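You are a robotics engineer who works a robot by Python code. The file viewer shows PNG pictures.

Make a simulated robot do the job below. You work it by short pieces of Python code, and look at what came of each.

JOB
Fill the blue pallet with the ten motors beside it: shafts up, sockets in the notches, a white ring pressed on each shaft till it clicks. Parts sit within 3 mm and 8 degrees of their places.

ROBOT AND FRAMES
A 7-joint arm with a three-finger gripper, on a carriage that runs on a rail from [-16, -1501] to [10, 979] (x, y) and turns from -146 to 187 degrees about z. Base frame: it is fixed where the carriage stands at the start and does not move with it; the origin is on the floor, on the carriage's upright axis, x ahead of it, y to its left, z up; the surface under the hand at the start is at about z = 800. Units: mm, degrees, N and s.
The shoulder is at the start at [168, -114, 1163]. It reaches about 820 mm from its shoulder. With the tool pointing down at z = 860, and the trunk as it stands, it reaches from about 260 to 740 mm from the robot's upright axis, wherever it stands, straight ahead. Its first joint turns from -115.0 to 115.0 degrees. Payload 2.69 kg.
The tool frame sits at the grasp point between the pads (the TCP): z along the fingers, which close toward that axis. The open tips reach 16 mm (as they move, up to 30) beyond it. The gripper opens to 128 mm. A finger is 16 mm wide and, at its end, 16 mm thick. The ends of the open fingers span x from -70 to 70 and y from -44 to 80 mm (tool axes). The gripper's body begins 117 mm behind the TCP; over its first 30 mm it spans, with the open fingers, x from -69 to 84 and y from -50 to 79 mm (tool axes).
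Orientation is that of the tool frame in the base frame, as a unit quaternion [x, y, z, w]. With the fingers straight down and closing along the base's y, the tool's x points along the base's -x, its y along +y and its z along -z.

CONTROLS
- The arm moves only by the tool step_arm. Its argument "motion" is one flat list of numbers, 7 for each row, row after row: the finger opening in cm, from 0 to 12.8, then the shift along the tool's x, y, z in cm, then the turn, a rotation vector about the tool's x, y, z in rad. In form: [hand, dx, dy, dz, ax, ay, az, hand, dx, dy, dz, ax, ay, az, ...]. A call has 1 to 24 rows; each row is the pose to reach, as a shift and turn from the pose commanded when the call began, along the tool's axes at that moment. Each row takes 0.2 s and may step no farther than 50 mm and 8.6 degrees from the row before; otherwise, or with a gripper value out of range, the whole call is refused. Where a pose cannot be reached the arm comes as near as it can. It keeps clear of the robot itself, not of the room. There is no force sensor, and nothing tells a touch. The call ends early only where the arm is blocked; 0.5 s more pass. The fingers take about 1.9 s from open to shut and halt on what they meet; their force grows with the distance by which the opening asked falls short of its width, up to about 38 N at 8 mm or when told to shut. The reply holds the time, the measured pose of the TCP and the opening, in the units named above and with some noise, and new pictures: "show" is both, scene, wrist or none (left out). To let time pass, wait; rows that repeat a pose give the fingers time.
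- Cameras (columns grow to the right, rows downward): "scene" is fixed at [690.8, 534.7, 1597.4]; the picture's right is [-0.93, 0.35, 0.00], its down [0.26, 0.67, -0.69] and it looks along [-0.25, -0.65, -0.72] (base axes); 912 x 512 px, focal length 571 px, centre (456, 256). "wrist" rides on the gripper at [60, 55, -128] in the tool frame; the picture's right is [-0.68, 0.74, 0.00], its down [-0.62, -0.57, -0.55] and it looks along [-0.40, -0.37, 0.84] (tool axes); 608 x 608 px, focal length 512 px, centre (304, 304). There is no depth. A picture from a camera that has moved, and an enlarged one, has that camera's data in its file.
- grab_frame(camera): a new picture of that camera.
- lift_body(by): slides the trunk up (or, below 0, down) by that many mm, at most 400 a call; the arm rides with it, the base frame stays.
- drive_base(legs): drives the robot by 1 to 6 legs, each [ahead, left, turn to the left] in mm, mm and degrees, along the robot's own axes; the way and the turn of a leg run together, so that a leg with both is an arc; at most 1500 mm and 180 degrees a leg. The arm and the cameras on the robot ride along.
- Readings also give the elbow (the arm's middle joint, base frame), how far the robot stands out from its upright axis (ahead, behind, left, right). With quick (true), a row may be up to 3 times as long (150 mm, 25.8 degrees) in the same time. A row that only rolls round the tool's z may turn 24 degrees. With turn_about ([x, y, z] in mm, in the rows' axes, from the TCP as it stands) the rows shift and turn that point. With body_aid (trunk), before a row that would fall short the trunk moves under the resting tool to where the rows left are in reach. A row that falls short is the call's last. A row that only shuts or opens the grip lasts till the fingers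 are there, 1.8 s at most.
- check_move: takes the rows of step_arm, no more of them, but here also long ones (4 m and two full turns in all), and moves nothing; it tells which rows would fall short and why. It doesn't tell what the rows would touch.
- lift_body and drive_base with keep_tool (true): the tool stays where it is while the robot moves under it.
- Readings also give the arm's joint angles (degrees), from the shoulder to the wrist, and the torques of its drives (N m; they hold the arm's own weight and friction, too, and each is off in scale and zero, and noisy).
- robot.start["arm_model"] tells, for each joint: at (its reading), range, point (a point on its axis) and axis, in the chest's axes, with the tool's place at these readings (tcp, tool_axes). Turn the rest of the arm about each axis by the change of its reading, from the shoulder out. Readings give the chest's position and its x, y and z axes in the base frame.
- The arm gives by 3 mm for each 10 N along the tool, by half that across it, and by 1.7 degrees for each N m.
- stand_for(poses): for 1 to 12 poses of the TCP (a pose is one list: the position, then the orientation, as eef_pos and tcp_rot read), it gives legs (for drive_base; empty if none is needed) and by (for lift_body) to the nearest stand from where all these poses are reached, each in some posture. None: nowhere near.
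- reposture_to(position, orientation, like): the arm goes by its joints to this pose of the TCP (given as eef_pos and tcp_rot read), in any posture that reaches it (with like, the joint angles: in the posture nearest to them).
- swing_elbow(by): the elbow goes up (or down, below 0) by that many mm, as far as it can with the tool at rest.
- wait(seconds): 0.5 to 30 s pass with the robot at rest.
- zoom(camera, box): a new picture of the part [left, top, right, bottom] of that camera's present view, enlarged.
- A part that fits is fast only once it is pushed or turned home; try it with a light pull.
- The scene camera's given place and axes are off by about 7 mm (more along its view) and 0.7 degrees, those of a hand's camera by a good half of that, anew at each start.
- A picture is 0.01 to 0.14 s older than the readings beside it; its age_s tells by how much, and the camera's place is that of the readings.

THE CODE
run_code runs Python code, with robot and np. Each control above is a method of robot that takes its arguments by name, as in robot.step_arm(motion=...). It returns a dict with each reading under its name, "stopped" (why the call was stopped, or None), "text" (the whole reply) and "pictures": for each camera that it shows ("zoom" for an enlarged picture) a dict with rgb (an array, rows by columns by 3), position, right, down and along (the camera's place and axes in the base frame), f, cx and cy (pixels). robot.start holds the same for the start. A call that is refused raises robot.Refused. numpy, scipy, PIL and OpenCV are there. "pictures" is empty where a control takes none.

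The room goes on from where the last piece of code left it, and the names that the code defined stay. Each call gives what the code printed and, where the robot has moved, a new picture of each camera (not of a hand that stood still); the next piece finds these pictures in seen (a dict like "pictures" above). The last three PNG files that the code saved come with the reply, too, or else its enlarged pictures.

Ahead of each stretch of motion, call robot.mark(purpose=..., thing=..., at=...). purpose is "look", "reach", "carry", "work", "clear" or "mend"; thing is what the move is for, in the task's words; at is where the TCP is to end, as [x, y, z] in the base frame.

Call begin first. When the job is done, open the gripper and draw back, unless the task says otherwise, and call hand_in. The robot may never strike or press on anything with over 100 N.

Request:
begin()

```text
The code runs in /workdir/runs/start0.
time: 0.0
eef_pos: [312.9, -295.4, 1091.6]
tcp_rot: [0.0, 1.0, 0.001, -0.001]
finger_gap: 128.2
joint angles: [46.5, 4.9, -3.4, 127.0, -18.0, 66.1, -69.5]
joint torques: [0.35, -0.11, -8.12, -4.86, -0.03, 0.03, 0.03]
elbow: [179.0, -127.4, 1471.8]
trunk travel left (down, up): [-800.0, 190.0]
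robot x, y, heading: [1.6, 0.9, -0.1]
stands out: [393.0, 218.0, 1190.0, 1712.0]
chest position: [-0.6, -0.1, 1182.8]
chest axes: [[1.0, 0.0, 0.0], [0.0, 1.0, 0.0], [0.0, 0.0, 1.0]]
at 0 s; pictures: scene, wrist
```

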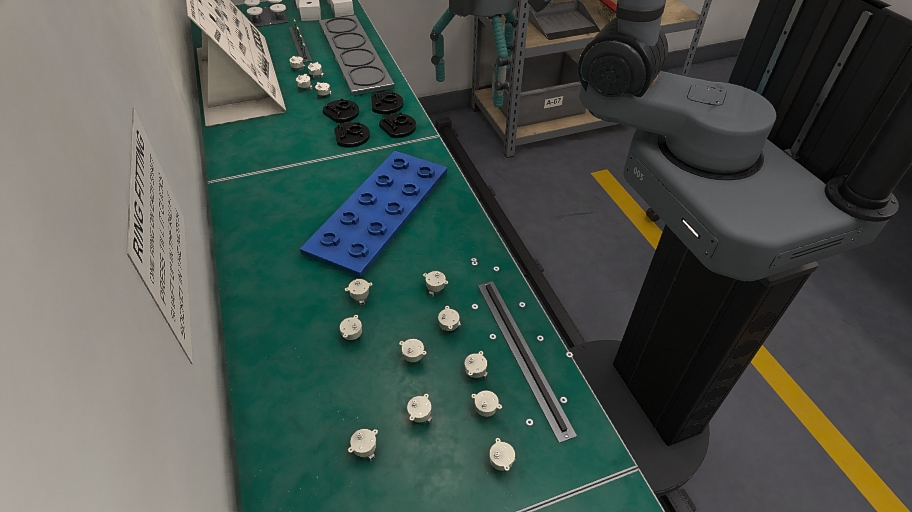

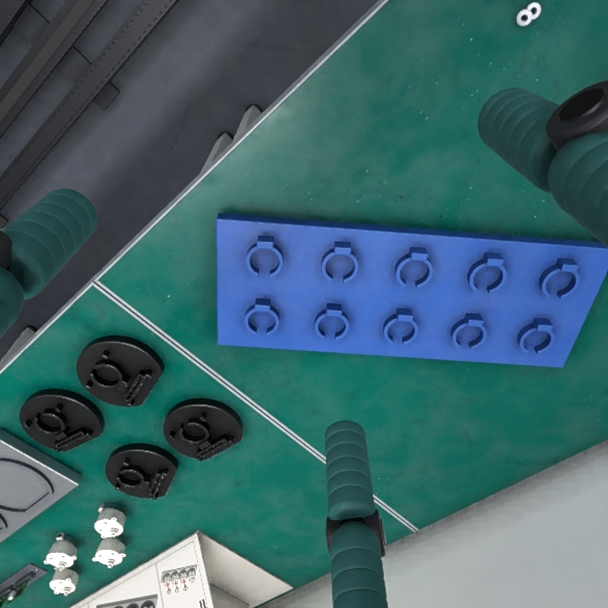

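```python
import numpy as np, json
from PIL import Image
print(robot.start.keys())
print(robot.start["arm_model"])
print(robot.start["text"])
for k,v in robot.start["pictures"].items():
    print(k,{a:b for a,b in v.items() if a!='rgb'})
Z={}
def zs(cam,box,name):
    r=robot.zoom(camera=cam,box=box)
    p=r['pictures']['zoom']
    Image.fromarray(p['rgb']).save(name+'.png')
    Z[name]=p
    print(name,p['rgb'].shape,{a:b for a,b in p.items() if a!='rgb'})
    return p
zs('scene',[290,140,460,280],'a')
zs('scene',[325,260,495,390],'b')
zs('scene',[330,370,530,490],'c')
```

```text
dict_keys(['stopped', 'text', 'time', 'eef_pos', 'tcp_rot', 'finger_gap', 'joint angles', 'joint torques', 'elbow', 'trunk travel left (down, up)', 'robot x, y, heading', 'stands out', 'chest position', 'chest axes', 'pictures', 'arm_model'])
{'at': [46.53, 4.91, -3.38, 127.01, -18.03, 66.11, -69.47], 'range': [[-112.0, 112.0], [-135.0, 135.0], [-18.0, 155.0], [2.0, 147.0], [-164.0, 164.0], [-164.0, 164.0], [-172.0, 172.0]], 'point': [[60.0, 0.0, -100.0], [168.0, -113.9, -20.0], [168.0, -113.9, 0.0], [179.3, -128.1, 288.8], [230.2, -191.9, 276.7], [312.4, -295.1, 188.9], [312.4, -295.1, 118.9]], 'axis': [[0.0, 0.0, -1.0], [0.0, 0.0, -1.0], [0.782, 0.6233, 0.0], [0.782, 0.6233, 0.0], [0.519, -0.651, -0.5539], [0.8109, 0.3037, -0.5002], [-0.0001, 0.0, -1.0]], 'slides': [False, False, False, False, False, False, False], 'tcp': [312.4, -295.1, -91.1], 'tool_axes': [[-1.0, -0.0001, 0.0001], [-0.0001, 1.0, 0.0], [-0.0001, 0.0, -1.0]]}
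time: 0.0
eef_pos: [312.9, -295.4, 1091.6]
tcp_rot: [0.0, 1.0, 0.001, -0.001]
finger_gap: 128.2
joint angles: [46.5, 4.9, -3.4, 127.0, -18.0, 66.1, -69.5]
joint torques: [0.35, -0.11, -8.12, -4.86, -0.03, 0.03, 0.03]
elbow: [179.0, -127.4, 1471.8]
trunk travel left (down, up): [-800.0, 190.0]
robot x, y, heading: [1.6, 0.9, -0.1]
stands out: [393.0, 218.0, 1190.0, 1712.0]
chest position: [-0.6, -0.1, 1182.8]
chest axes: [[1.0, 0.0, 0.0], [0.0, 1.0, 0.0], [0.0, 0.0, 1.0]]
scene {'position': array([ 690.8,  534.7, 1597.4]), 'right': array([-0.9349,  0.355 ,  0.    ]), 'down': array([ 0.2557,  0.6733, -0.6938]), 'along': array([-0.2463, -0.6486, -0.7202]), 'f': 571.3, 'cx': 456.0, 'cy': 256.0, 'age_s': 0.023}
wrist {'position': array([ 252.6, -239.6, 1220.4]), 'right': array([6.763e-01, 7.366e-01, 6.000e-04]), 'down': array([ 0.616 , -0.5661,  0.5478]), 'along': array([ 0.4039, -0.37  , -0.8366]), 'f': 512.5, 'cx': 304.0, 'cy': 304.0, 'age_s': 0.023}
a (512, 912, 3) {'position': array([ 690.8,  534.7, 1597.4]), 'right': array([-0.9349,  0.355 ,  0.    ]), 'down': array([ 0.2557,  0.6733, -0.6938]), 'along': array([-0.2463, -0.6486, -0.7202]), 'f': 2089.4, 'cx': 752.2, 'cy': 424.2, 'age_s': 0.023}
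b (512, 912, 3) {'position': array([ 690.8,  534.7, 1597.4]), 'right': array([-0.9349,  0.355 ,  0.    ]), 'down': array([ 0.2557,  0.6733, -0.6938]), 'along': array([-0.2463, -0.6486, -0.7202]), 'f': 2250.1, 'cx': 637.2, 'cy': -15.8, 'age_s': 0.023}
c (512, 912, 3) {'position': array([ 690.8,  534.7, 1597.4]), 'right': array([-0.9349,  0.355 ,  0.    ]), 'down': array([ 0.2557,  0.6733, -0.6938]), 'along': array([-0.2463, -0.6486, -0.7202]), 'f': 2437.6, 'cx': 566.9, 'cy': -486.4, 'age_s': 0.023}
at 0 s; pictures: a.png, b.png, c.png
```

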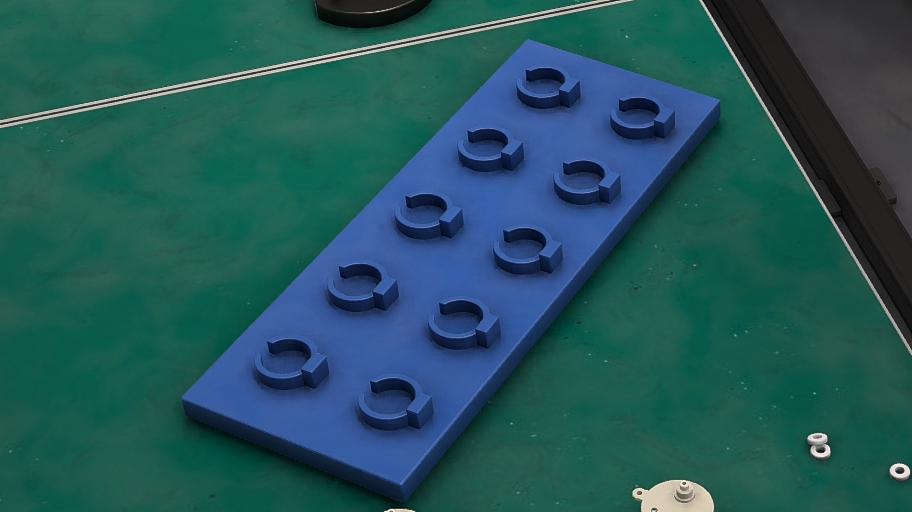

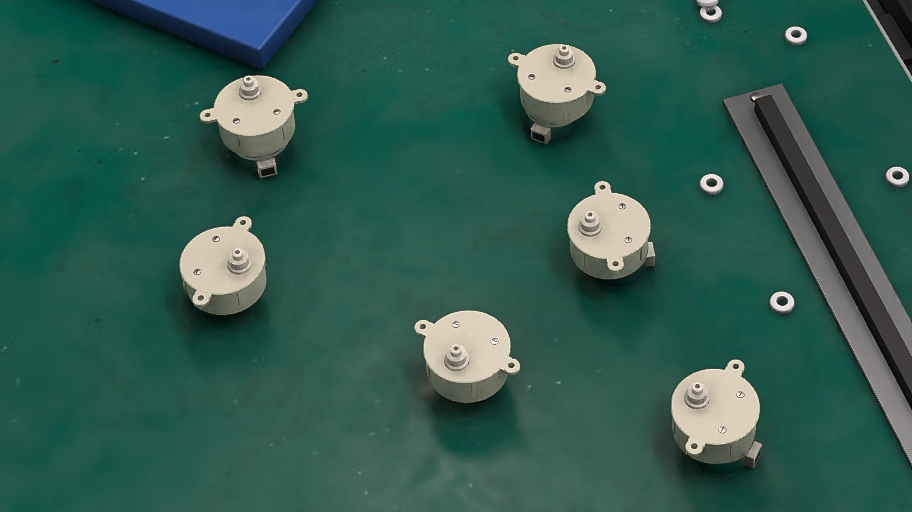

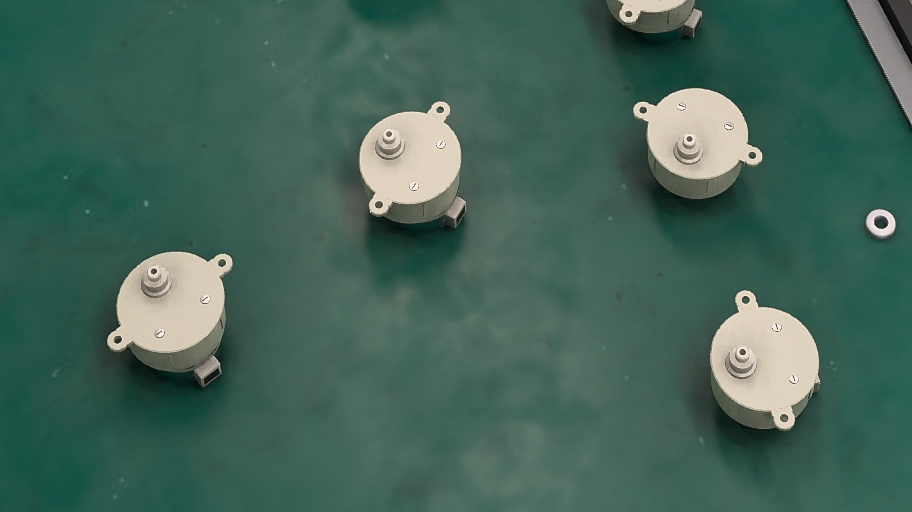

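```python
zs('scene',[440,245,592,330],'d')
zs('scene',[460,320,640,445],'e')
zs('wrist',[210,200,410,400],'f')
```

```text
d (512, 912, 3) {'position': array([ 690.8,  534.7, 1597.4]), 'right': array([-0.9349,  0.355 ,  0.    ]), 'down': array([ 0.2557,  0.6733, -0.6938]), 'along': array([-0.2463, -0.6486, -0.7202]), 'f': 3427.9, 'cx': 96.0, 'cy': 67.0, 'age_s': 0.023}
e (512, 912, 3) {'position': array([ 690.8,  534.7, 1597.4]), 'right': array([-0.9349,  0.355 ,  0.    ]), 'down': array([ 0.2557,  0.6733, -0.6938]), 'along': array([-0.2463, -0.6486, -0.7202]), 'f': 2340.1, 'cx': 71.0, 'cy': -262.1, 'age_s': 0.023}
f (608, 608, 3) {'position': array([ 252.6, -239.6, 1220.4]), 'right': array([6.763e-01, 7.366e-01, 6.000e-04]), 'down': array([ 0.616 , -0.5661,  0.5478]), 'along': array([ 0.4039, -0.37  , -0.8366]), 'f': 1558.1, 'cx': 285.8, 'cy': 316.2, 'age_s': 0.023}
at 0 s; pictures: d.png, e.png, f.png
```

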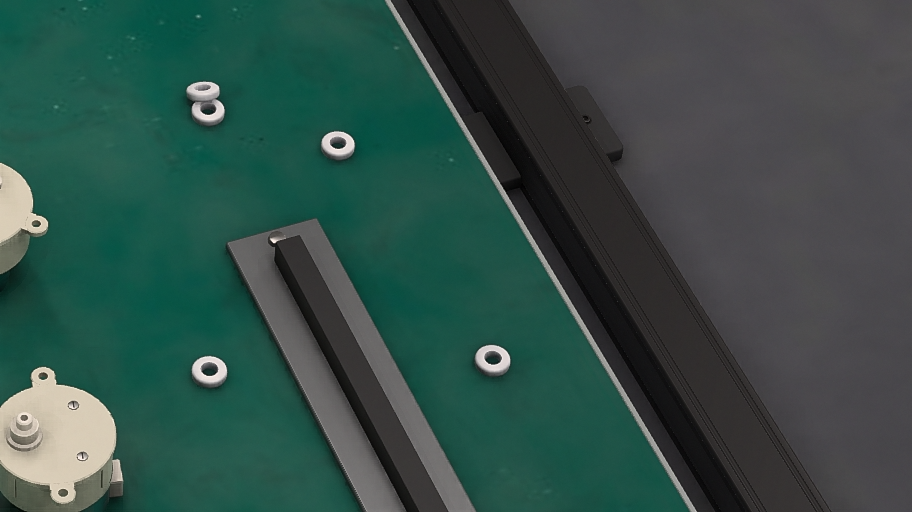

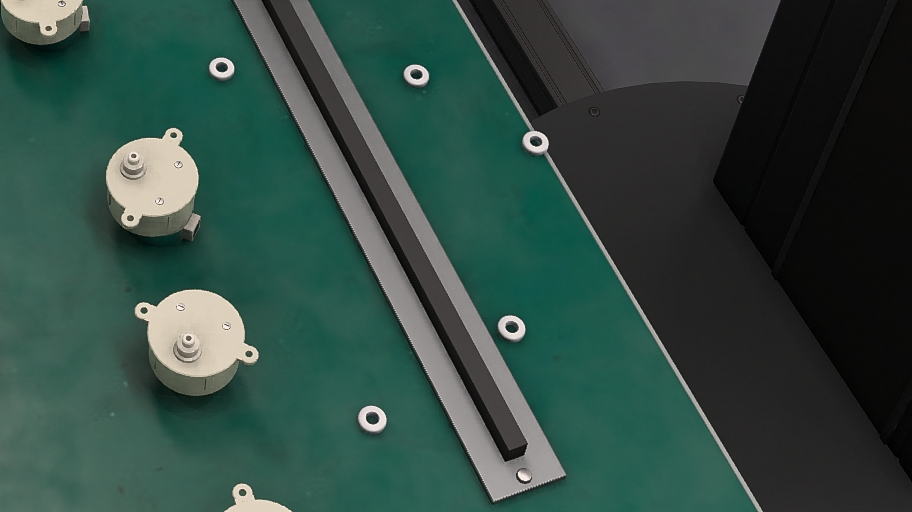

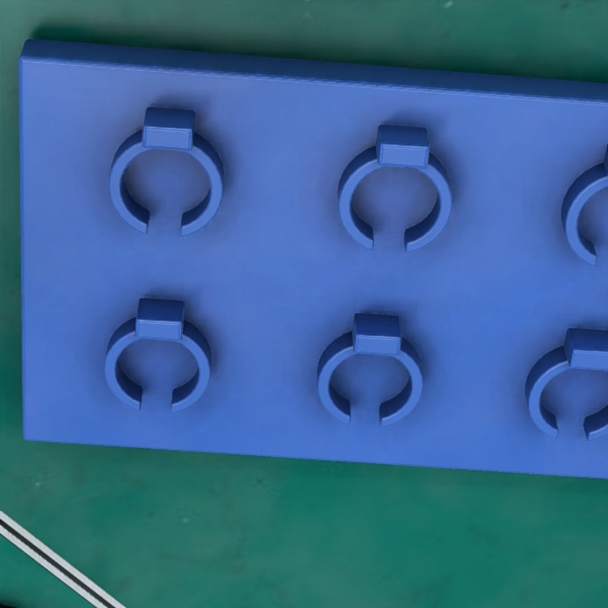

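```python
zs('scene',[60,100,260,370],'g')
zs('scene',[330,265,410,310],'h')
zs('wrist',[408,200,608,400],'i')
```

```text
g (512, 912, 3) {'position': array([ 690.8,  534.7, 1597.4]), 'right': array([-0.9349,  0.355 ,  0.    ]), 'down': array([ 0.2557,  0.6733, -0.6938]), 'along': array([-0.2463, -0.6486, -0.7202]), 'f': 1083.4, 'cx': 864.7, 'cy': 295.8, 'age_s': 0.023}
h (512, 912, 3) {'position': array([ 690.8,  534.7, 1597.4]), 'right': array([-0.9349,  0.355 ,  0.    ]), 'down': array([ 0.2557,  0.6733, -0.6938]), 'along': array([-0.2463, -0.6486, -0.7202]), 'f': 6500.4, 'cx': 1434.5, 'cy': -102.4, 'age_s': 0.023}
i (608, 608, 3) {'position': array([ 252.6, -239.6, 1220.4]), 'right': array([6.763e-01, 7.366e-01, 6.000e-04]), 'down': array([ 0.616 , -0.5661,  0.5478]), 'along': array([ 0.4039, -0.37  , -0.8366]), 'f': 1558.1, 'cx': -316.2, 'cy': 316.2, 'age_s': 0.023}
at 0 s; pictures: g.png, h.png, i.png
```

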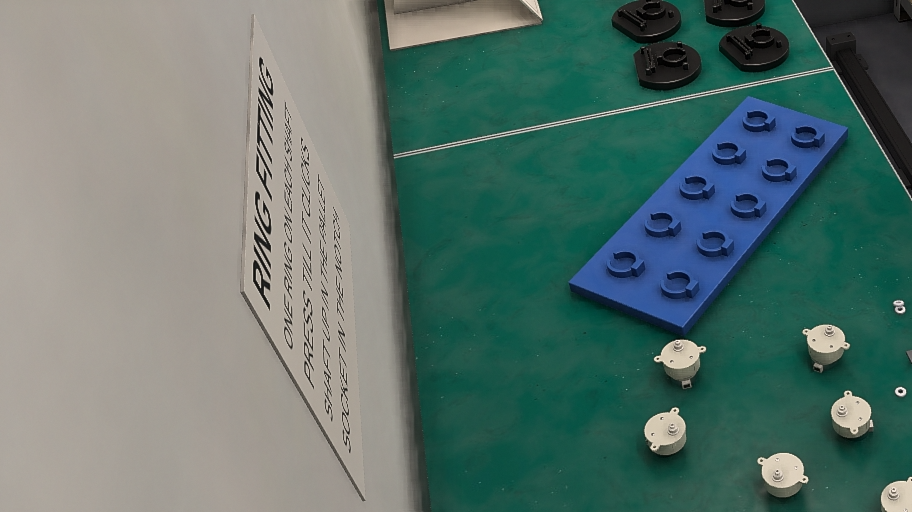

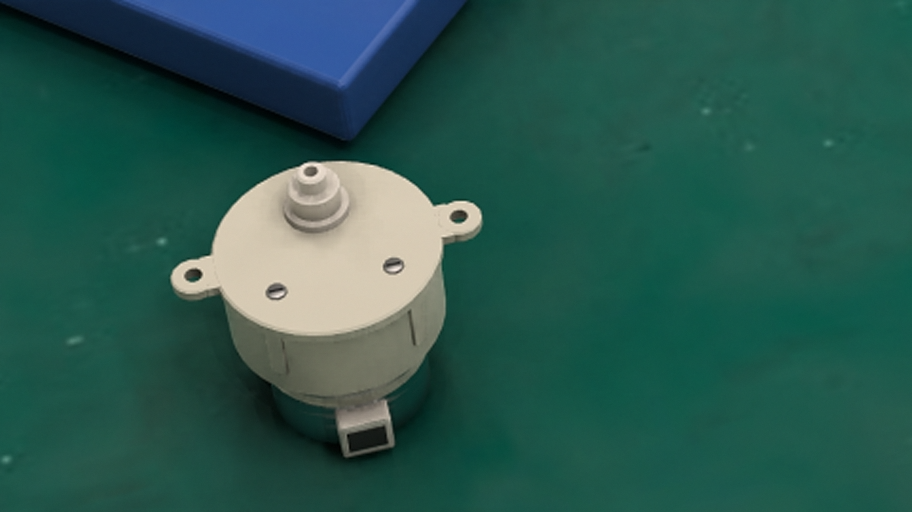

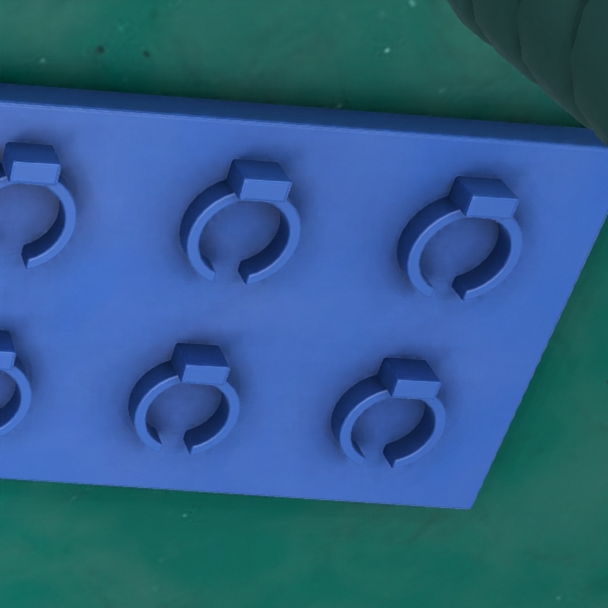

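```python
zs('scene',[400,0,560,120],'g')
zs('wrist',[440,0,608,200],'h')
zs('wrist',[270,400,450,608],'i')
```

```text
g (512, 912, 3) {'position': array([ 690.8,  534.7, 1597.4]), 'right': array([-0.9349,  0.355 ,  0.    ]), 'down': array([ 0.2557,  0.6733, -0.6938]), 'along': array([-0.2463, -0.6486, -0.7202]), 'f': 2437.6, 'cx': 353.6, 'cy': 1092.3, 'age_s': 0.023}
h (608, 608, 3) {'position': array([ 252.6, -239.6, 1220.4]), 'right': array([6.763e-01, 7.366e-01, 6.000e-04]), 'down': array([ 0.616 , -0.5661,  0.5478]), 'along': array([ 0.4039, -0.37  , -0.8366]), 'f': 1558.1, 'cx': -316.2, 'cy': 924.2, 'age_s': 0.023}
i (608, 608, 3) {'position': array([ 252.6, -239.6, 1220.4]), 'right': array([6.763e-01, 7.366e-01, 6.000e-04]), 'down': array([ 0.616 , -0.5661,  0.5478]), 'along': array([ 0.4039, -0.37  , -0.8366]), 'f': 1498.1, 'cx': 140.3, 'cy': -280.6, 'age_s': 0.023}
at 0 s; pictures: g.png, h.png, i.png
```

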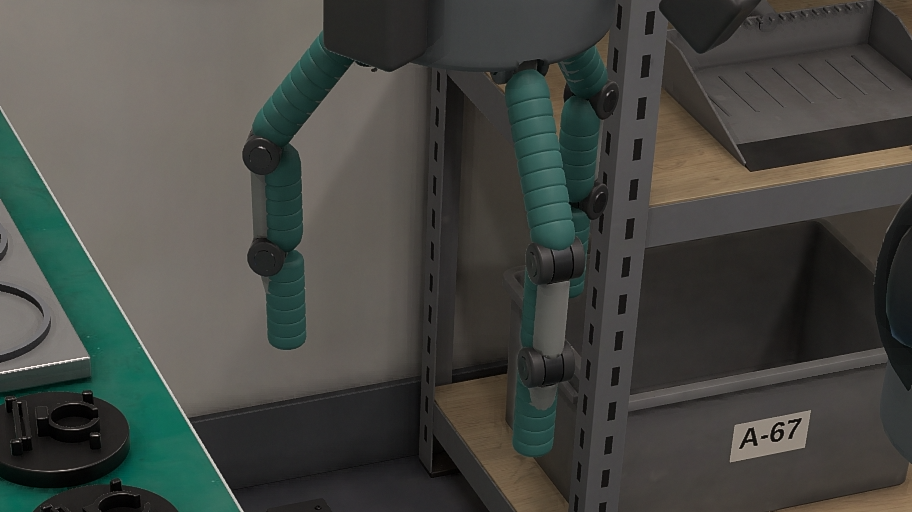

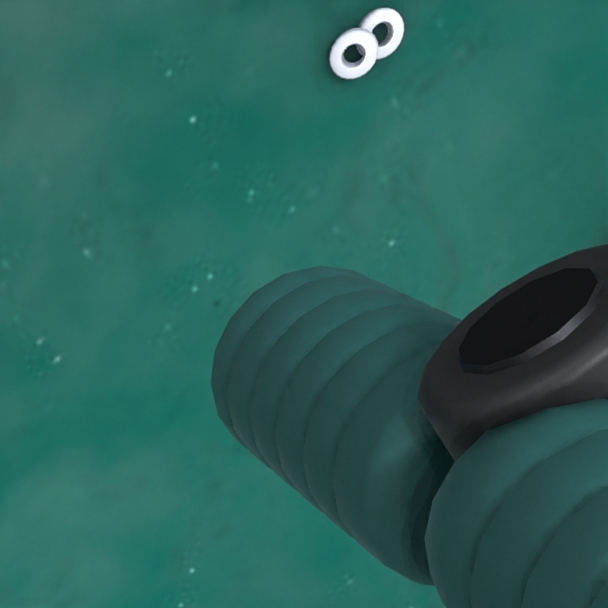

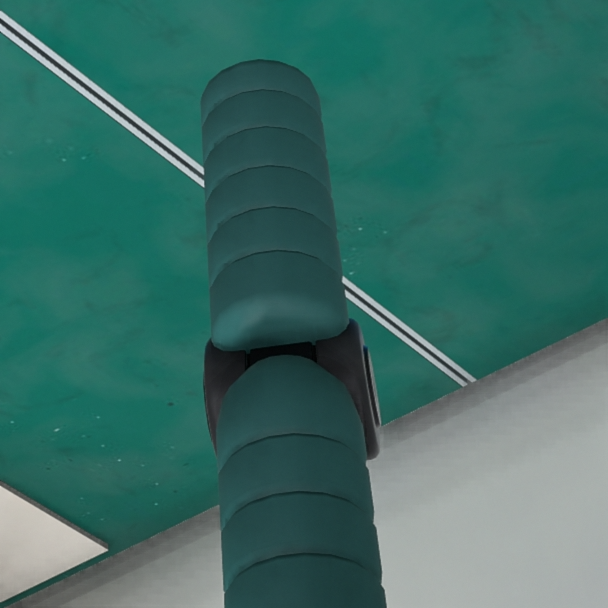

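```python
import cv2, scipy
from scipy.spatial.transform import Rotation as Rot
from scipy.optimize import least_squares
def camR(p):
    M=np.array([p['right'],p['down'],p['along']],float)
    u,s,vt=np.linalg.svd(M); return u@vt
def ray(p,uv):
    d=np.array([(uv[0]-p['cx'])/p['f'],(uv[1]-p['cy'])/p['f'],1.0])@camR(p)
    return np.array(p['position'],float),d/np.linalg.norm(d)
def onz(p,uv,z):
    o,d=ray(p,uv); return o+d*(z-o[2])/d[2]
def proj(p,X):
    X=np.asarray(X,float); c=(X-p['position'])@camR(p).T
    return np.stack([p['f']*c[...,0]/c[...,2]+p['cx'],p['f']*c[...,1]/c[...,2]+p['cy']],-1)
def tri(obs):
    A=np.zeros((3,3));b=np.zeros(3)
    rs=[ray(p,uv) for p,uv in obs]
    for o,d in rs:
        M=np.eye(3)-np.outer(d,d);A+=M;b+=M@o
    X=np.linalg.solve(A,b)
    return X,[np.linalg.norm(np.cross(X-o,d)) for o,d in rs]
S0=robot.start['pictures']['scene'];W0=robot.start['pictures']['wrist']
print(tri([(Z['a'],(720,100)),(Z['f'],(21,57))]))
print(tri([(Z['a'],(528,40)),(Z['f'],(24,439))]))
print(tri([(Z['a'],(182,399)),(W0,(562.5,367))]))
print(tri([(Z['d'],(208,110)),(Z['h'],(381,32))]))
print(tri([(Z['d'],(203,90)),(Z['h'],(353,53))]))
mot_px=[(359,288),(435,279),(351,326),(449,317),(412,348),(476,363),(419,407),(486,402),(363,441),(502,454)]
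ring_px=[(474,260),(474.5,263.5),(496.5,269),(475,306.5),(522,305),(492.5,336.5),(540,338.5),(569.5,354.5),(563.5,400),(529.5,422.5)]
for u in mot_px: print('m',onz(S0,u,835).round(1))
for u in ring_px: print('r',onz(S0,u,802).round(1))
def zq(cam,box):
    return robot.zoom(camera=cam,box=[float(b) for b in box])['pictures']['zoom']
def zc(uv,w=76,cam='scene'):
    h=w*512/912 if cam=='scene' else w
    return zq(cam,[uv[0]-w/2,uv[1]-h/2,uv[0]+w/2,uv[1]+h/2])
MZ=[zc((u[0],u[1]+3),114) for u in mot_px]
RZ=[zc(u,114) for u in ring_px]
def save(a,name): Image.fromarray(np.ascontiguousarray(a)).save(name+'.png')
save(np.vstack([np.hstack([p['rgb'][106:406,306:606] for p in MZ[:5]]),np.hstack([p['rgb'][106:406,306:606] for p in MZ[5:]])]),'mm')
save(np.vstack([np.hstack([cv2.resize(p['rgb'][196:316,396:516],None,fx=2.5,fy=2.5,interpolation=cv2.INTER_CUBIC) for p in RZ[i:i+5]]) for i in (0,5)]),'rr')
print([ (p['f'],p['cx'],p['cy']) for p in MZ])
```

```text
(array([ 340.5964749 , -420.0429811 ,  818.61904698]), [np.float64(9.097123423437093), np.float64(9.097123423436916)])
(array([ 432.91233253, -523.86888199,  814.29266826]), [np.float64(8.72157238134286), np.float64(8.721572381342886)])
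(array([ 692.60874904, -280.60510947,  817.50973091]), [np.float64(8.386300155742425), np.float64(8.386300155742259)])
(array([ 387.30022689, -141.68948157,  806.81888329]), [np.float64(8.449671212032195), np.float64(8.449671212032229)])
(array([ 386.1871434 , -148.93813025,  808.38969986]), [np.float64(8.387602091569246), np.float64(8.387602091569473)])
m [ 617.2 -139.4  835. ]
m [ 485.3 -111.9  835. ]
m [650.  -63.1 835. ]
m [491.6 -23.  835. ]
m [568.8  14.6 835. ]
m [483.5  77.3 835. ]
m [591.1 118.2 835. ]
m [495.4 145.7 835. ]
m [681.7 140.6 835. ]
m [505.9 227.8 835. ]
r [ 390.3 -159.4  802. ]
r [ 392.8 -150.5  802. ]
r [ 359.3 -122.5  802. ]
r [431.5 -52.8 802. ]
r [351.7 -26.2 802. ]
r [428.3  18.3 802. ]
r [354.5  50.7 802. ]
r [323.4  97.2 802. ]
r [372.9 168.5 802. ]
r [439. 184. 802.]
[(4570.6, 1232.0, -24.0), (4570.6, 624.0, 48.0), (4570.6, 1296.0, -328.0), (4570.6, 512.0, -256.0), (4570.6, 808.0, -504.0), (4570.6, 296.0, -624.0), (4570.6, 752.0, -976.0), (4570.6, 216.0, -936.0), (4570.6, 1200.0, -1248.0), (4570.6, 88.0, -1352.0)]
at 0 s; pictures: mm.png, rr.png
```

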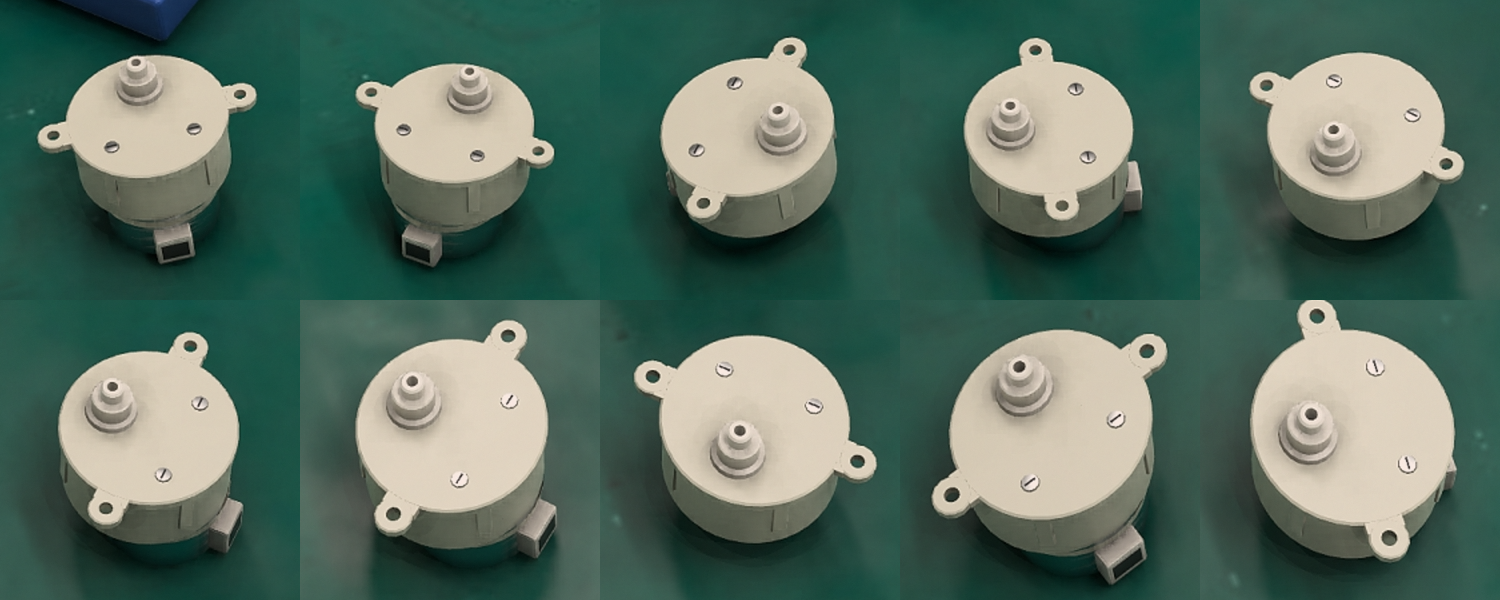

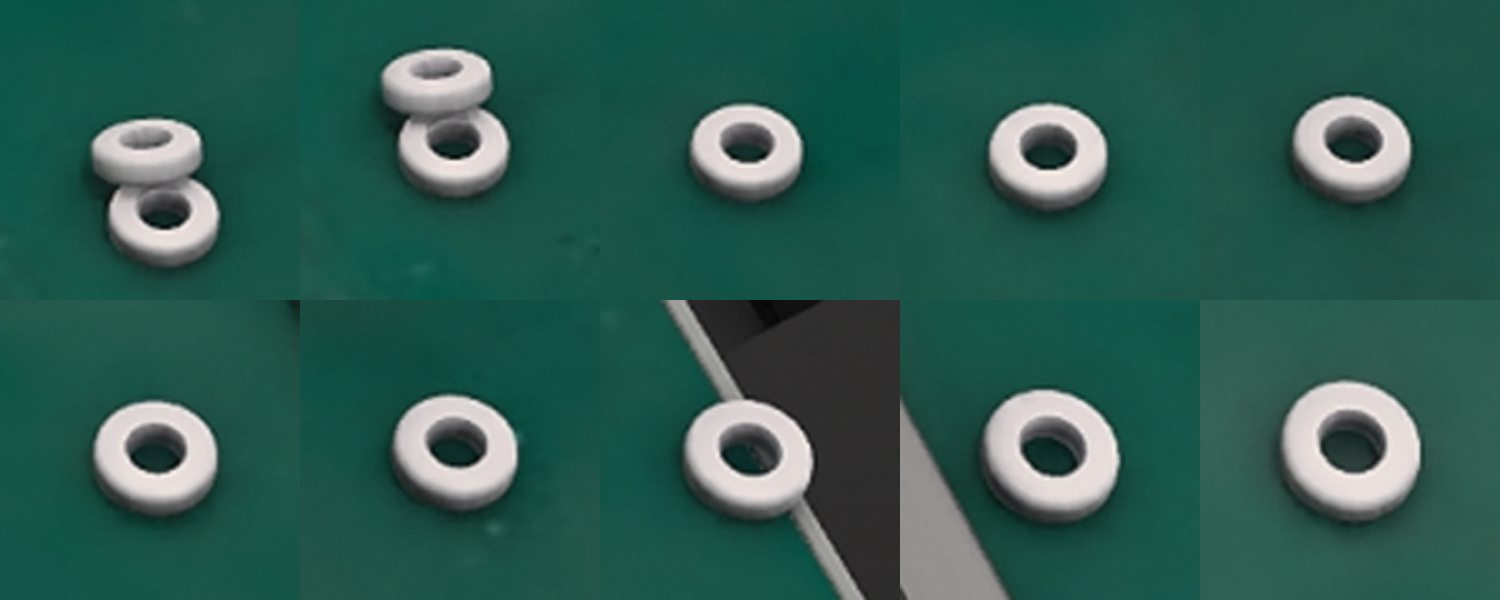

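```python
for i in range(5):
    r=robot.grab_frame(camera='wrist')
    p=r['pictures']['wrist']
    print({k:v for k,v in r.items() if k not in('pictures',)},{a:b for a,b in p.items() if a!='rgb'})
PZ=[zq('scene',b) for b in ([355,145,457,202],[320,180,440,247],[295,215,415,282])]
for i,p in enumerate(PZ): save(p['rgb'],'p%d'%i)
```

```text
{'stopped': None, 'text': 'taken', 'taken': ''} {'position': array([ 252.6, -239.6, 1220.4]), 'right': array([6.763e-01, 7.366e-01, 6.000e-04]), 'down': array([ 0.616 , -0.5661,  0.5478]), 'along': array([ 0.4039, -0.37  , -0.8366]), 'f': 512.5, 'cx': 304.0, 'cy': 304.0, 'age_s': 0.023}
{'stopped': None, 'text': 'taken', 'taken': ''} {'position': array([ 252.6, -239.6, 1220.4]), 'right': array([6.763e-01, 7.366e-01, 6.000e-04]), 'down': array([ 0.616 , -0.5661,  0.5478]), 'along': array([ 0.4039, -0.37  , -0.8366]), 'f': 512.5, 'cx': 304.0, 'cy': 304.0, 'age_s': 0.023}
{'stopped': None, 'text': 'taken', 'taken': ''} {'position': array([ 252.6, -239.6, 1220.4]), 'right': array([6.763e-01, 7.366e-01, 6.000e-04]), 'down': array([ 0.616 , -0.5661,  0.5478]), 'along': array([ 0.4039, -0.37  , -0.8366]), 'f': 512.5, 'cx': 304.0, 'cy': 304.0, 'age_s': 0.023}
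{'stopped': None, 'text': 'taken', 'taken': ''} {'position': array([ 252.6, -239.6, 1220.4]), 'right': array([6.763e-01, 7.366e-01, 6.000e-04]), 'down': array([ 0.616 , -0.5661,  0.5478]), 'along': array([ 0.4039, -0.37  , -0.8366]), 'f': 512.5, 'cx': 304.0, 'cy': 304.0, 'age_s': 0.023}
{'stopped': None, 'text': 'taken', 'taken': ''} {'position': array([ 252.6, -239.6, 1220.4]), 'right': array([6.763e-01, 7.366e-01, 6.000e-04]), 'down': array([ 0.616 , -0.5661,  0.5478]), 'along': array([ 0.4039, -0.37  , -0.8366]), 'f': 512.5, 'cx': 304.0, 'cy': 304.0, 'age_s': 0.023}
at 0 s; pictures: p0.png, p1.png, p2.png
```

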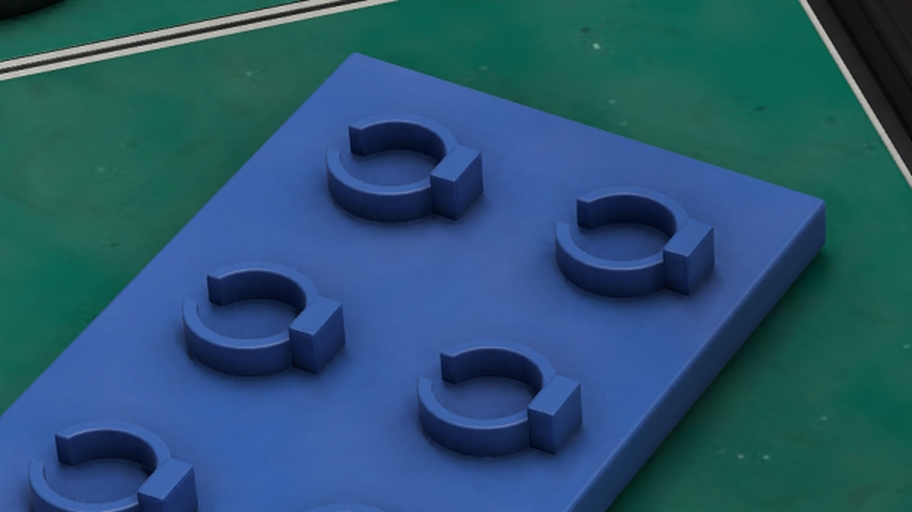

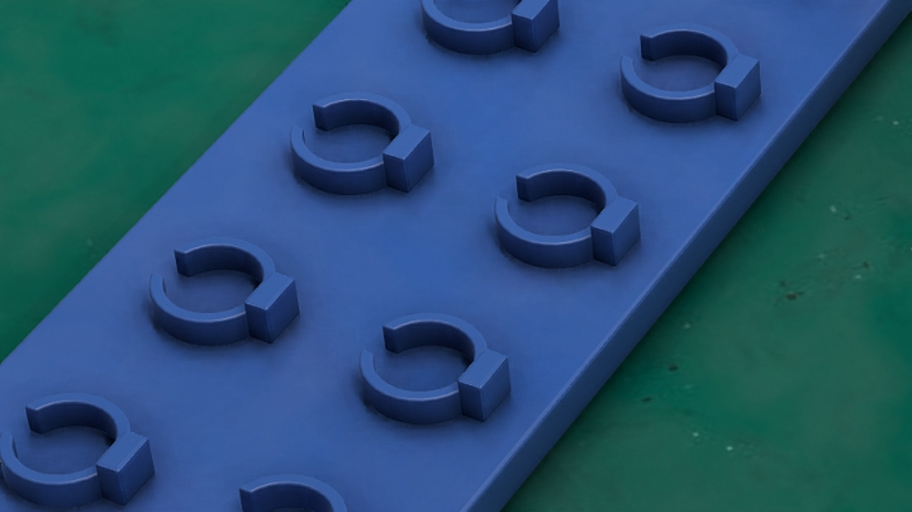

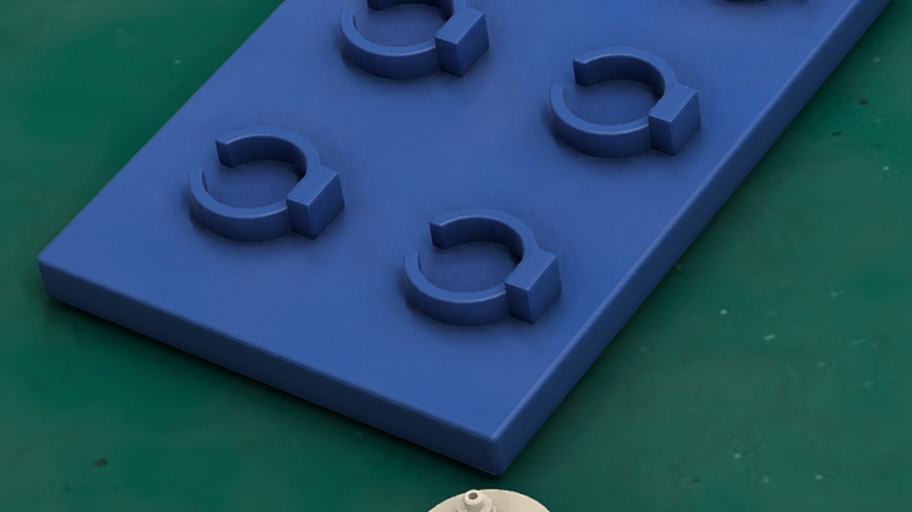

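```python
from scipy.ndimage import map_coordinates, gaussian_filter
Z['i']=zq('wrist',[408,200,608,400])
for p in MZ+RZ+PZ+[S0,Z['a'],Z['d']]: p['cam']='s'
for p in [W0,Z['f'],Z['i'],Z['h']]: p['cam']='w'; p['st']=0
P=dict(s_w=np.zeros(3),s_t=np.zeros(3),w_w=np.zeros(3),w_t=np.zeros(3))
def rv(w): return cv2.Rodrigues(np.asarray(w,float))[0]
def cam(p,P):
    if 'R0' not in p: p['R0']=camR(p); p['position']=np.array(p['position'],float)
    c=p['cam']; R0=p['R0']
    R=rv(P[c+'_w'])@R0; o=p['position']+P[c+'_t']@R0
    k='n%s'%p.get('st')
    if k in P:
        R=rv(P[k][3:]*1e-3)@R; o=o+P[k][:3]
    return R,o
def pj(p,X,P_=None):
    R,o=cam(p,P if P_ is None else P_); c=(np.asarray(X,float)-o)@R.T
    return np.stack([p['f']*c[...,0]/c[...,2]+p['cx'],p['f']*c[...,1]/c[...,2]+p['cy']],-1)-0.5
def ray(p,uv):
    R,o=cam(p,P); d=np.array([(uv[0]+.5-p['cx'])/p['f'],(uv[1]+.5-p['cy'])/p['f'],1.0])@R
    return o,d/np.linalg.norm(d)
def solve(P,keys,fun,loss='soft_l1',cov=False,nfev=30):
    sz=[np.size(P[k]) for k in keys]; x0=np.concatenate([np.atleast_1d(P[k]).astype(float) for k in keys])
    def un(x):
        Q=dict(P);i=0
        for k,s in zip(keys,sz):
            Q[k]=x[i:i+s].copy() if np.ndim(P[k]) else float(x[i]); i+=s
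        return Q
    r=least_squares(lambda x:fun(un(x)),x0,loss=loss,x_scale='jac',max_nfev=nfev)
    Q=un(r.x)
    if cov:
        C=np.linalg.pinv(r.jac.T@r.jac); sd=un(np.sqrt(np.diag(C))); return Q,r,{k:sd[k] for k in keys}
    return Q,r
def place(L,pose,z):
    L=np.asarray(L,float);c,s=np.cos(pose[2]),np.sin(pose[2])
    return np.stack([pose[0]+c*L[...,0]-s*L[...,1],pose[1]+s*L[...,0]+c*L[...,1],z+L[...,2]],-1)
# pallet frame: x = towards the notch, y = along the row
P.update(pal=np.array([515,-350,np.radians(-47)]),pz=812.,pu=66.,pv=64.,b0=13.,b1=21.,bw=7.,bh=12.,LX=68.,LY=175.,rin=13.,rout=16.5,wh=8.,nw=5.)
def nestc(i,P): # i=0..4 notch-side row, 5..9 other row
    return np.array([(0.5 if i<5 else -0.5)*P['pv'],((i%5)-2)*P['pu'],0])
def blk(i,P):
    return nestc(i,P)+np.array([[-P['b0'],P['bw'],P['bh']],[-P['b1'],P['bw'],P['bh']],[-P['b1'],-P['bw'],P['bh']],[-P['b0'],-P['bw'],P['bh']]])
def plate(P): return np.array([[P['LX'],-P['LY'],0],[-P['LX'],-P['LY'],0],[P['LX'],P['LY'],0],[-P['LX'],P['LY'],0]])
pts=[(PZ[0],0,[(431,172),(458,181),(482,152),(457,144)]),(PZ[0],5,[(665,247),(690,254),(713,226),(688,218)]),
(PZ[2],4,[(287,199),(310,207),(339,173),(315,166)]),(PZ[2],9,[(506,283),(530,291),(557,257),(532,250)]),
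(Z['f'],5,[(191,149),(192,128),(143,126),(143,147)]),(Z['f'],0,[(181,338),(183,320),(136,318),(136,336)]),
(Z['i'],9,[(511,218),(518,197),(473,195),(465,215)]),(Z['i'],4,[(434,398),(440,380),(398,378),(392,396)])]
cpts=[(PZ[0],0,(355,52)),(PZ[0],1,(824,201)),(PZ[2],2,(38,259)),(PZ[2],3,(497,440)),(Z['f'],0,(24,439)),(Z['f'],1,(21,57)),(Z['i'],2,(472,508))]
def campri(Q): return np.r_[Q['s_w']/0.008,Q['s_t']/np.array([5,5,8]),Q['w_w']/0.005,Q['w_t']/np.array([3,3,4])]
def f(Q):
    r=[campri(Q)]
    for p,i,uv in pts: r.append((pj(p,place(blk(i,Q),Q['pal'],Q['pz']),Q)-uv).ravel()/1.5)
    for p,i,uv in cpts: r.append((pj(p,place(plate(Q)[i],Q['pal'],Q['pz']),Q)-uv).ravel()/2)
    return np.concatenate(r)
keys=['s_w','s_t','w_w','w_t','pal','pz','pu','pv','b0','b1','bw','LX','LY']
P,r,sd=solve(P,keys,f,cov=True)
np.set_printoptions(precision=3,suppress=True,linewidth=150)
for k in keys: print(k,P[k],sd[k])
print(r.fun.round(1))
```

```text
s_w [ 0.003 -0.011  0.004] [0.003 0.004 0.004]
s_t [2.577 2.819 4.64 ] [4.811 4.807 8.673]
w_w [-0.002  0.002 -0.   ] [0.004 0.004 0.004]
w_t [ 0.079  1.409 -0.692] [2.974 3.205 3.813]
pal [ 508.194 -345.281   -0.827] [4.075 4.311 0.004]
pz 817.0685206524981 5.50375092296263
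pu 66.61018608588087 0.6531960057266109
pv 64.305299266278 0.6973097895320534
b0 16.206033795724505 0.33873276188194695
b1 22.984985656630176 0.3714688063110924
bw 6.5416171895288535 0.11911079424085885
LX 67.3288816445456 0.7627903023620888
LY 175.70150481396107 1.7538951085570071
[ 0.4 -1.4  0.4  0.5  0.6  0.6 -0.5  0.3 -0.1  0.   0.5 -0.2  0.   0.8 -1.9 -0.1 -0.2 -0.1  0.5  0.1 -0.9  0.4 -0.9  1.1  0.7 -0.3  0.8 -0.2 -0.4
 -0.1 -0.6  0.3  0.1  1.   1.1 -0.  -0.4 -0.3 -0.7  0.4  0.6  0.3  1.6 -1.  -0.6  0.7 -0.5  0.2  0.9 -0.8  0.4 -0.3 -0.9  0.7 -1.5  0.3  0.8 -0.4
  0.4  0.1 -0.9  0.3  0.3  0.6  0.6 -0.3  0.3  0.1 -0.7 -0.   0.4  0.2  0.8 -0.4 -0.  -0.6 -0.2 -0.9  1.2 -1.4  0.3 -0.5 -0.4 -0.5  0.3 -0.4 -0.2
 -0.  -0.9 -0.5]
at 0 s; pictures: 042_zoom.png
```

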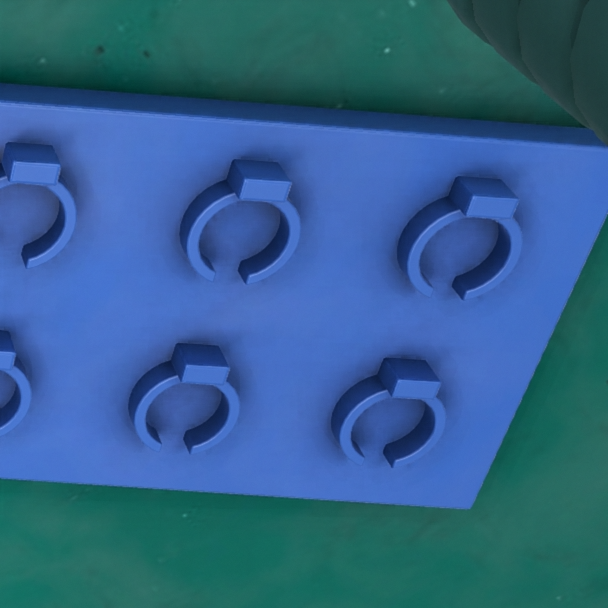

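```python
P.update(Lc=0.,ph=12.)
def arc(c,r,z,a0,a1,n):
    a=np.radians(np.linspace(a0,a1,n)); 
    X=np.stack([c[0]+r*np.cos(a),c[1]+r*np.sin(a),np.full(n,z)],-1)
    N=np.stack([np.cos(a),np.sin(a),0*a],-1); return X,N
def seg(A,B,n,N,m=.12):
    t=np.linspace(m,1-m,n)[:,None]; return np.array(A,float)*(1-t)+np.array(B,float)*t,np.tile(np.array(N,float),(n,1))
def nest_curves(Q):
    # points, outward normal of the top face, kind
    C=[]
    for s in (1,-1):
        X,N=arc((0,0),Q['rout'],Q['wh'],s*25,s*140,14);C.append((X,N,0))
        X,N=arc((0,0),Q['rin'],Q['wh'],s*30,s*140,14);C.append((X,-N,1))
        C.append(seg((-Q['b0'],s*Q['bw'],Q['bh']),(-Q['b1'],s*Q['bw'],Q['bh']),3,(0,s,0),.25)+(2,))
        C.append(seg((np.sqrt(Q['rin']**2-Q['nw']**2),s*Q['nw'],Q['wh']),(np.sqrt(Q['rout']**2-Q['nw']**2),s*Q['nw'],Q['wh']),2,(0,-s,0),.35)+(3,))
    C.append(seg((-Q['b0'],Q['bw'],Q['bh']),(-Q['b0'],-Q['bw'],Q['bh']),5,(1,0,0))+(2,))
    C.append(seg((-Q['b1'],Q['bw'],Q['bh']),(-Q['b1'],-Q['bw'],Q['bh']),5,(-1,0,0))+(2,))
    return np.vstack([c[0] for c in C]),np.vstack([c[1] for c in C]),np.concatenate([[c[2]]*len(c[0]) for c in C])
def plate(P): return np.array([[P['LX'],-P['LY'],0],[-P['LX'],-P['LY'],0],[P['LX'],P['LY'],0],[-P['LX'],P['LY'],0]])+[P['Lc'],0,0]
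def pal_pts(Q):
    X,N,K=nest_curves(Q)
    XX=[X+nestc(i,Q) for i in range(10)];NN=[N]*10;KK=[K]*10
    c=plate(Q)
    for a,b,n,nn in ((0,1,12,(0,-1,0)),(2,3,12,(0,1,0)),(0,2,30,(1,0,0)),(1,3,30,(-1,0,0))):
        x,n_=seg(c[a],c[b],n,nn,.04);XX.append(x);NN.append(n_);KK.append([4]*n)
    return place(np.vstack(XX),Q['pal'],Q['pz']),place(np.vstack(NN),[0,0,Q['pal'][2]],0),np.concatenate(KK)
def draw(p,Xs,scale=1,col=(255,0,0),img=None,box=None):
    im=p['rgb'].copy() if img is None else img
    if img is None and scale!=1: im=cv2.resize(im,None,fx=scale,fy=scale,interpolation=cv2.INTER_CUBIC)
    for u in (pj(p,np.atleast_2d(Xs))+.5)*scale-.5:
        if abs(u).max()<5000: cv2.circle(im,(int(round(u[0]*16)),int(round(u[1]*16))),18,col,-1,cv2.LINE_AA,4)
    return im
P['b0']=13.;P['b1']=19.8;P['Lc']=0.
P['pal'][:2]-=3.2*np.array([np.cos(P['pal'][2]),np.sin(P['pal'][2])]);P['Lc']=3.2
save(draw(PZ[0],pal_pts(P)[0],1.5),'o1');save(draw(Z['f'],pal_pts(P)[0],2),'o2')
```

```text
at 0 s; pictures: o1.png, o2.png
```

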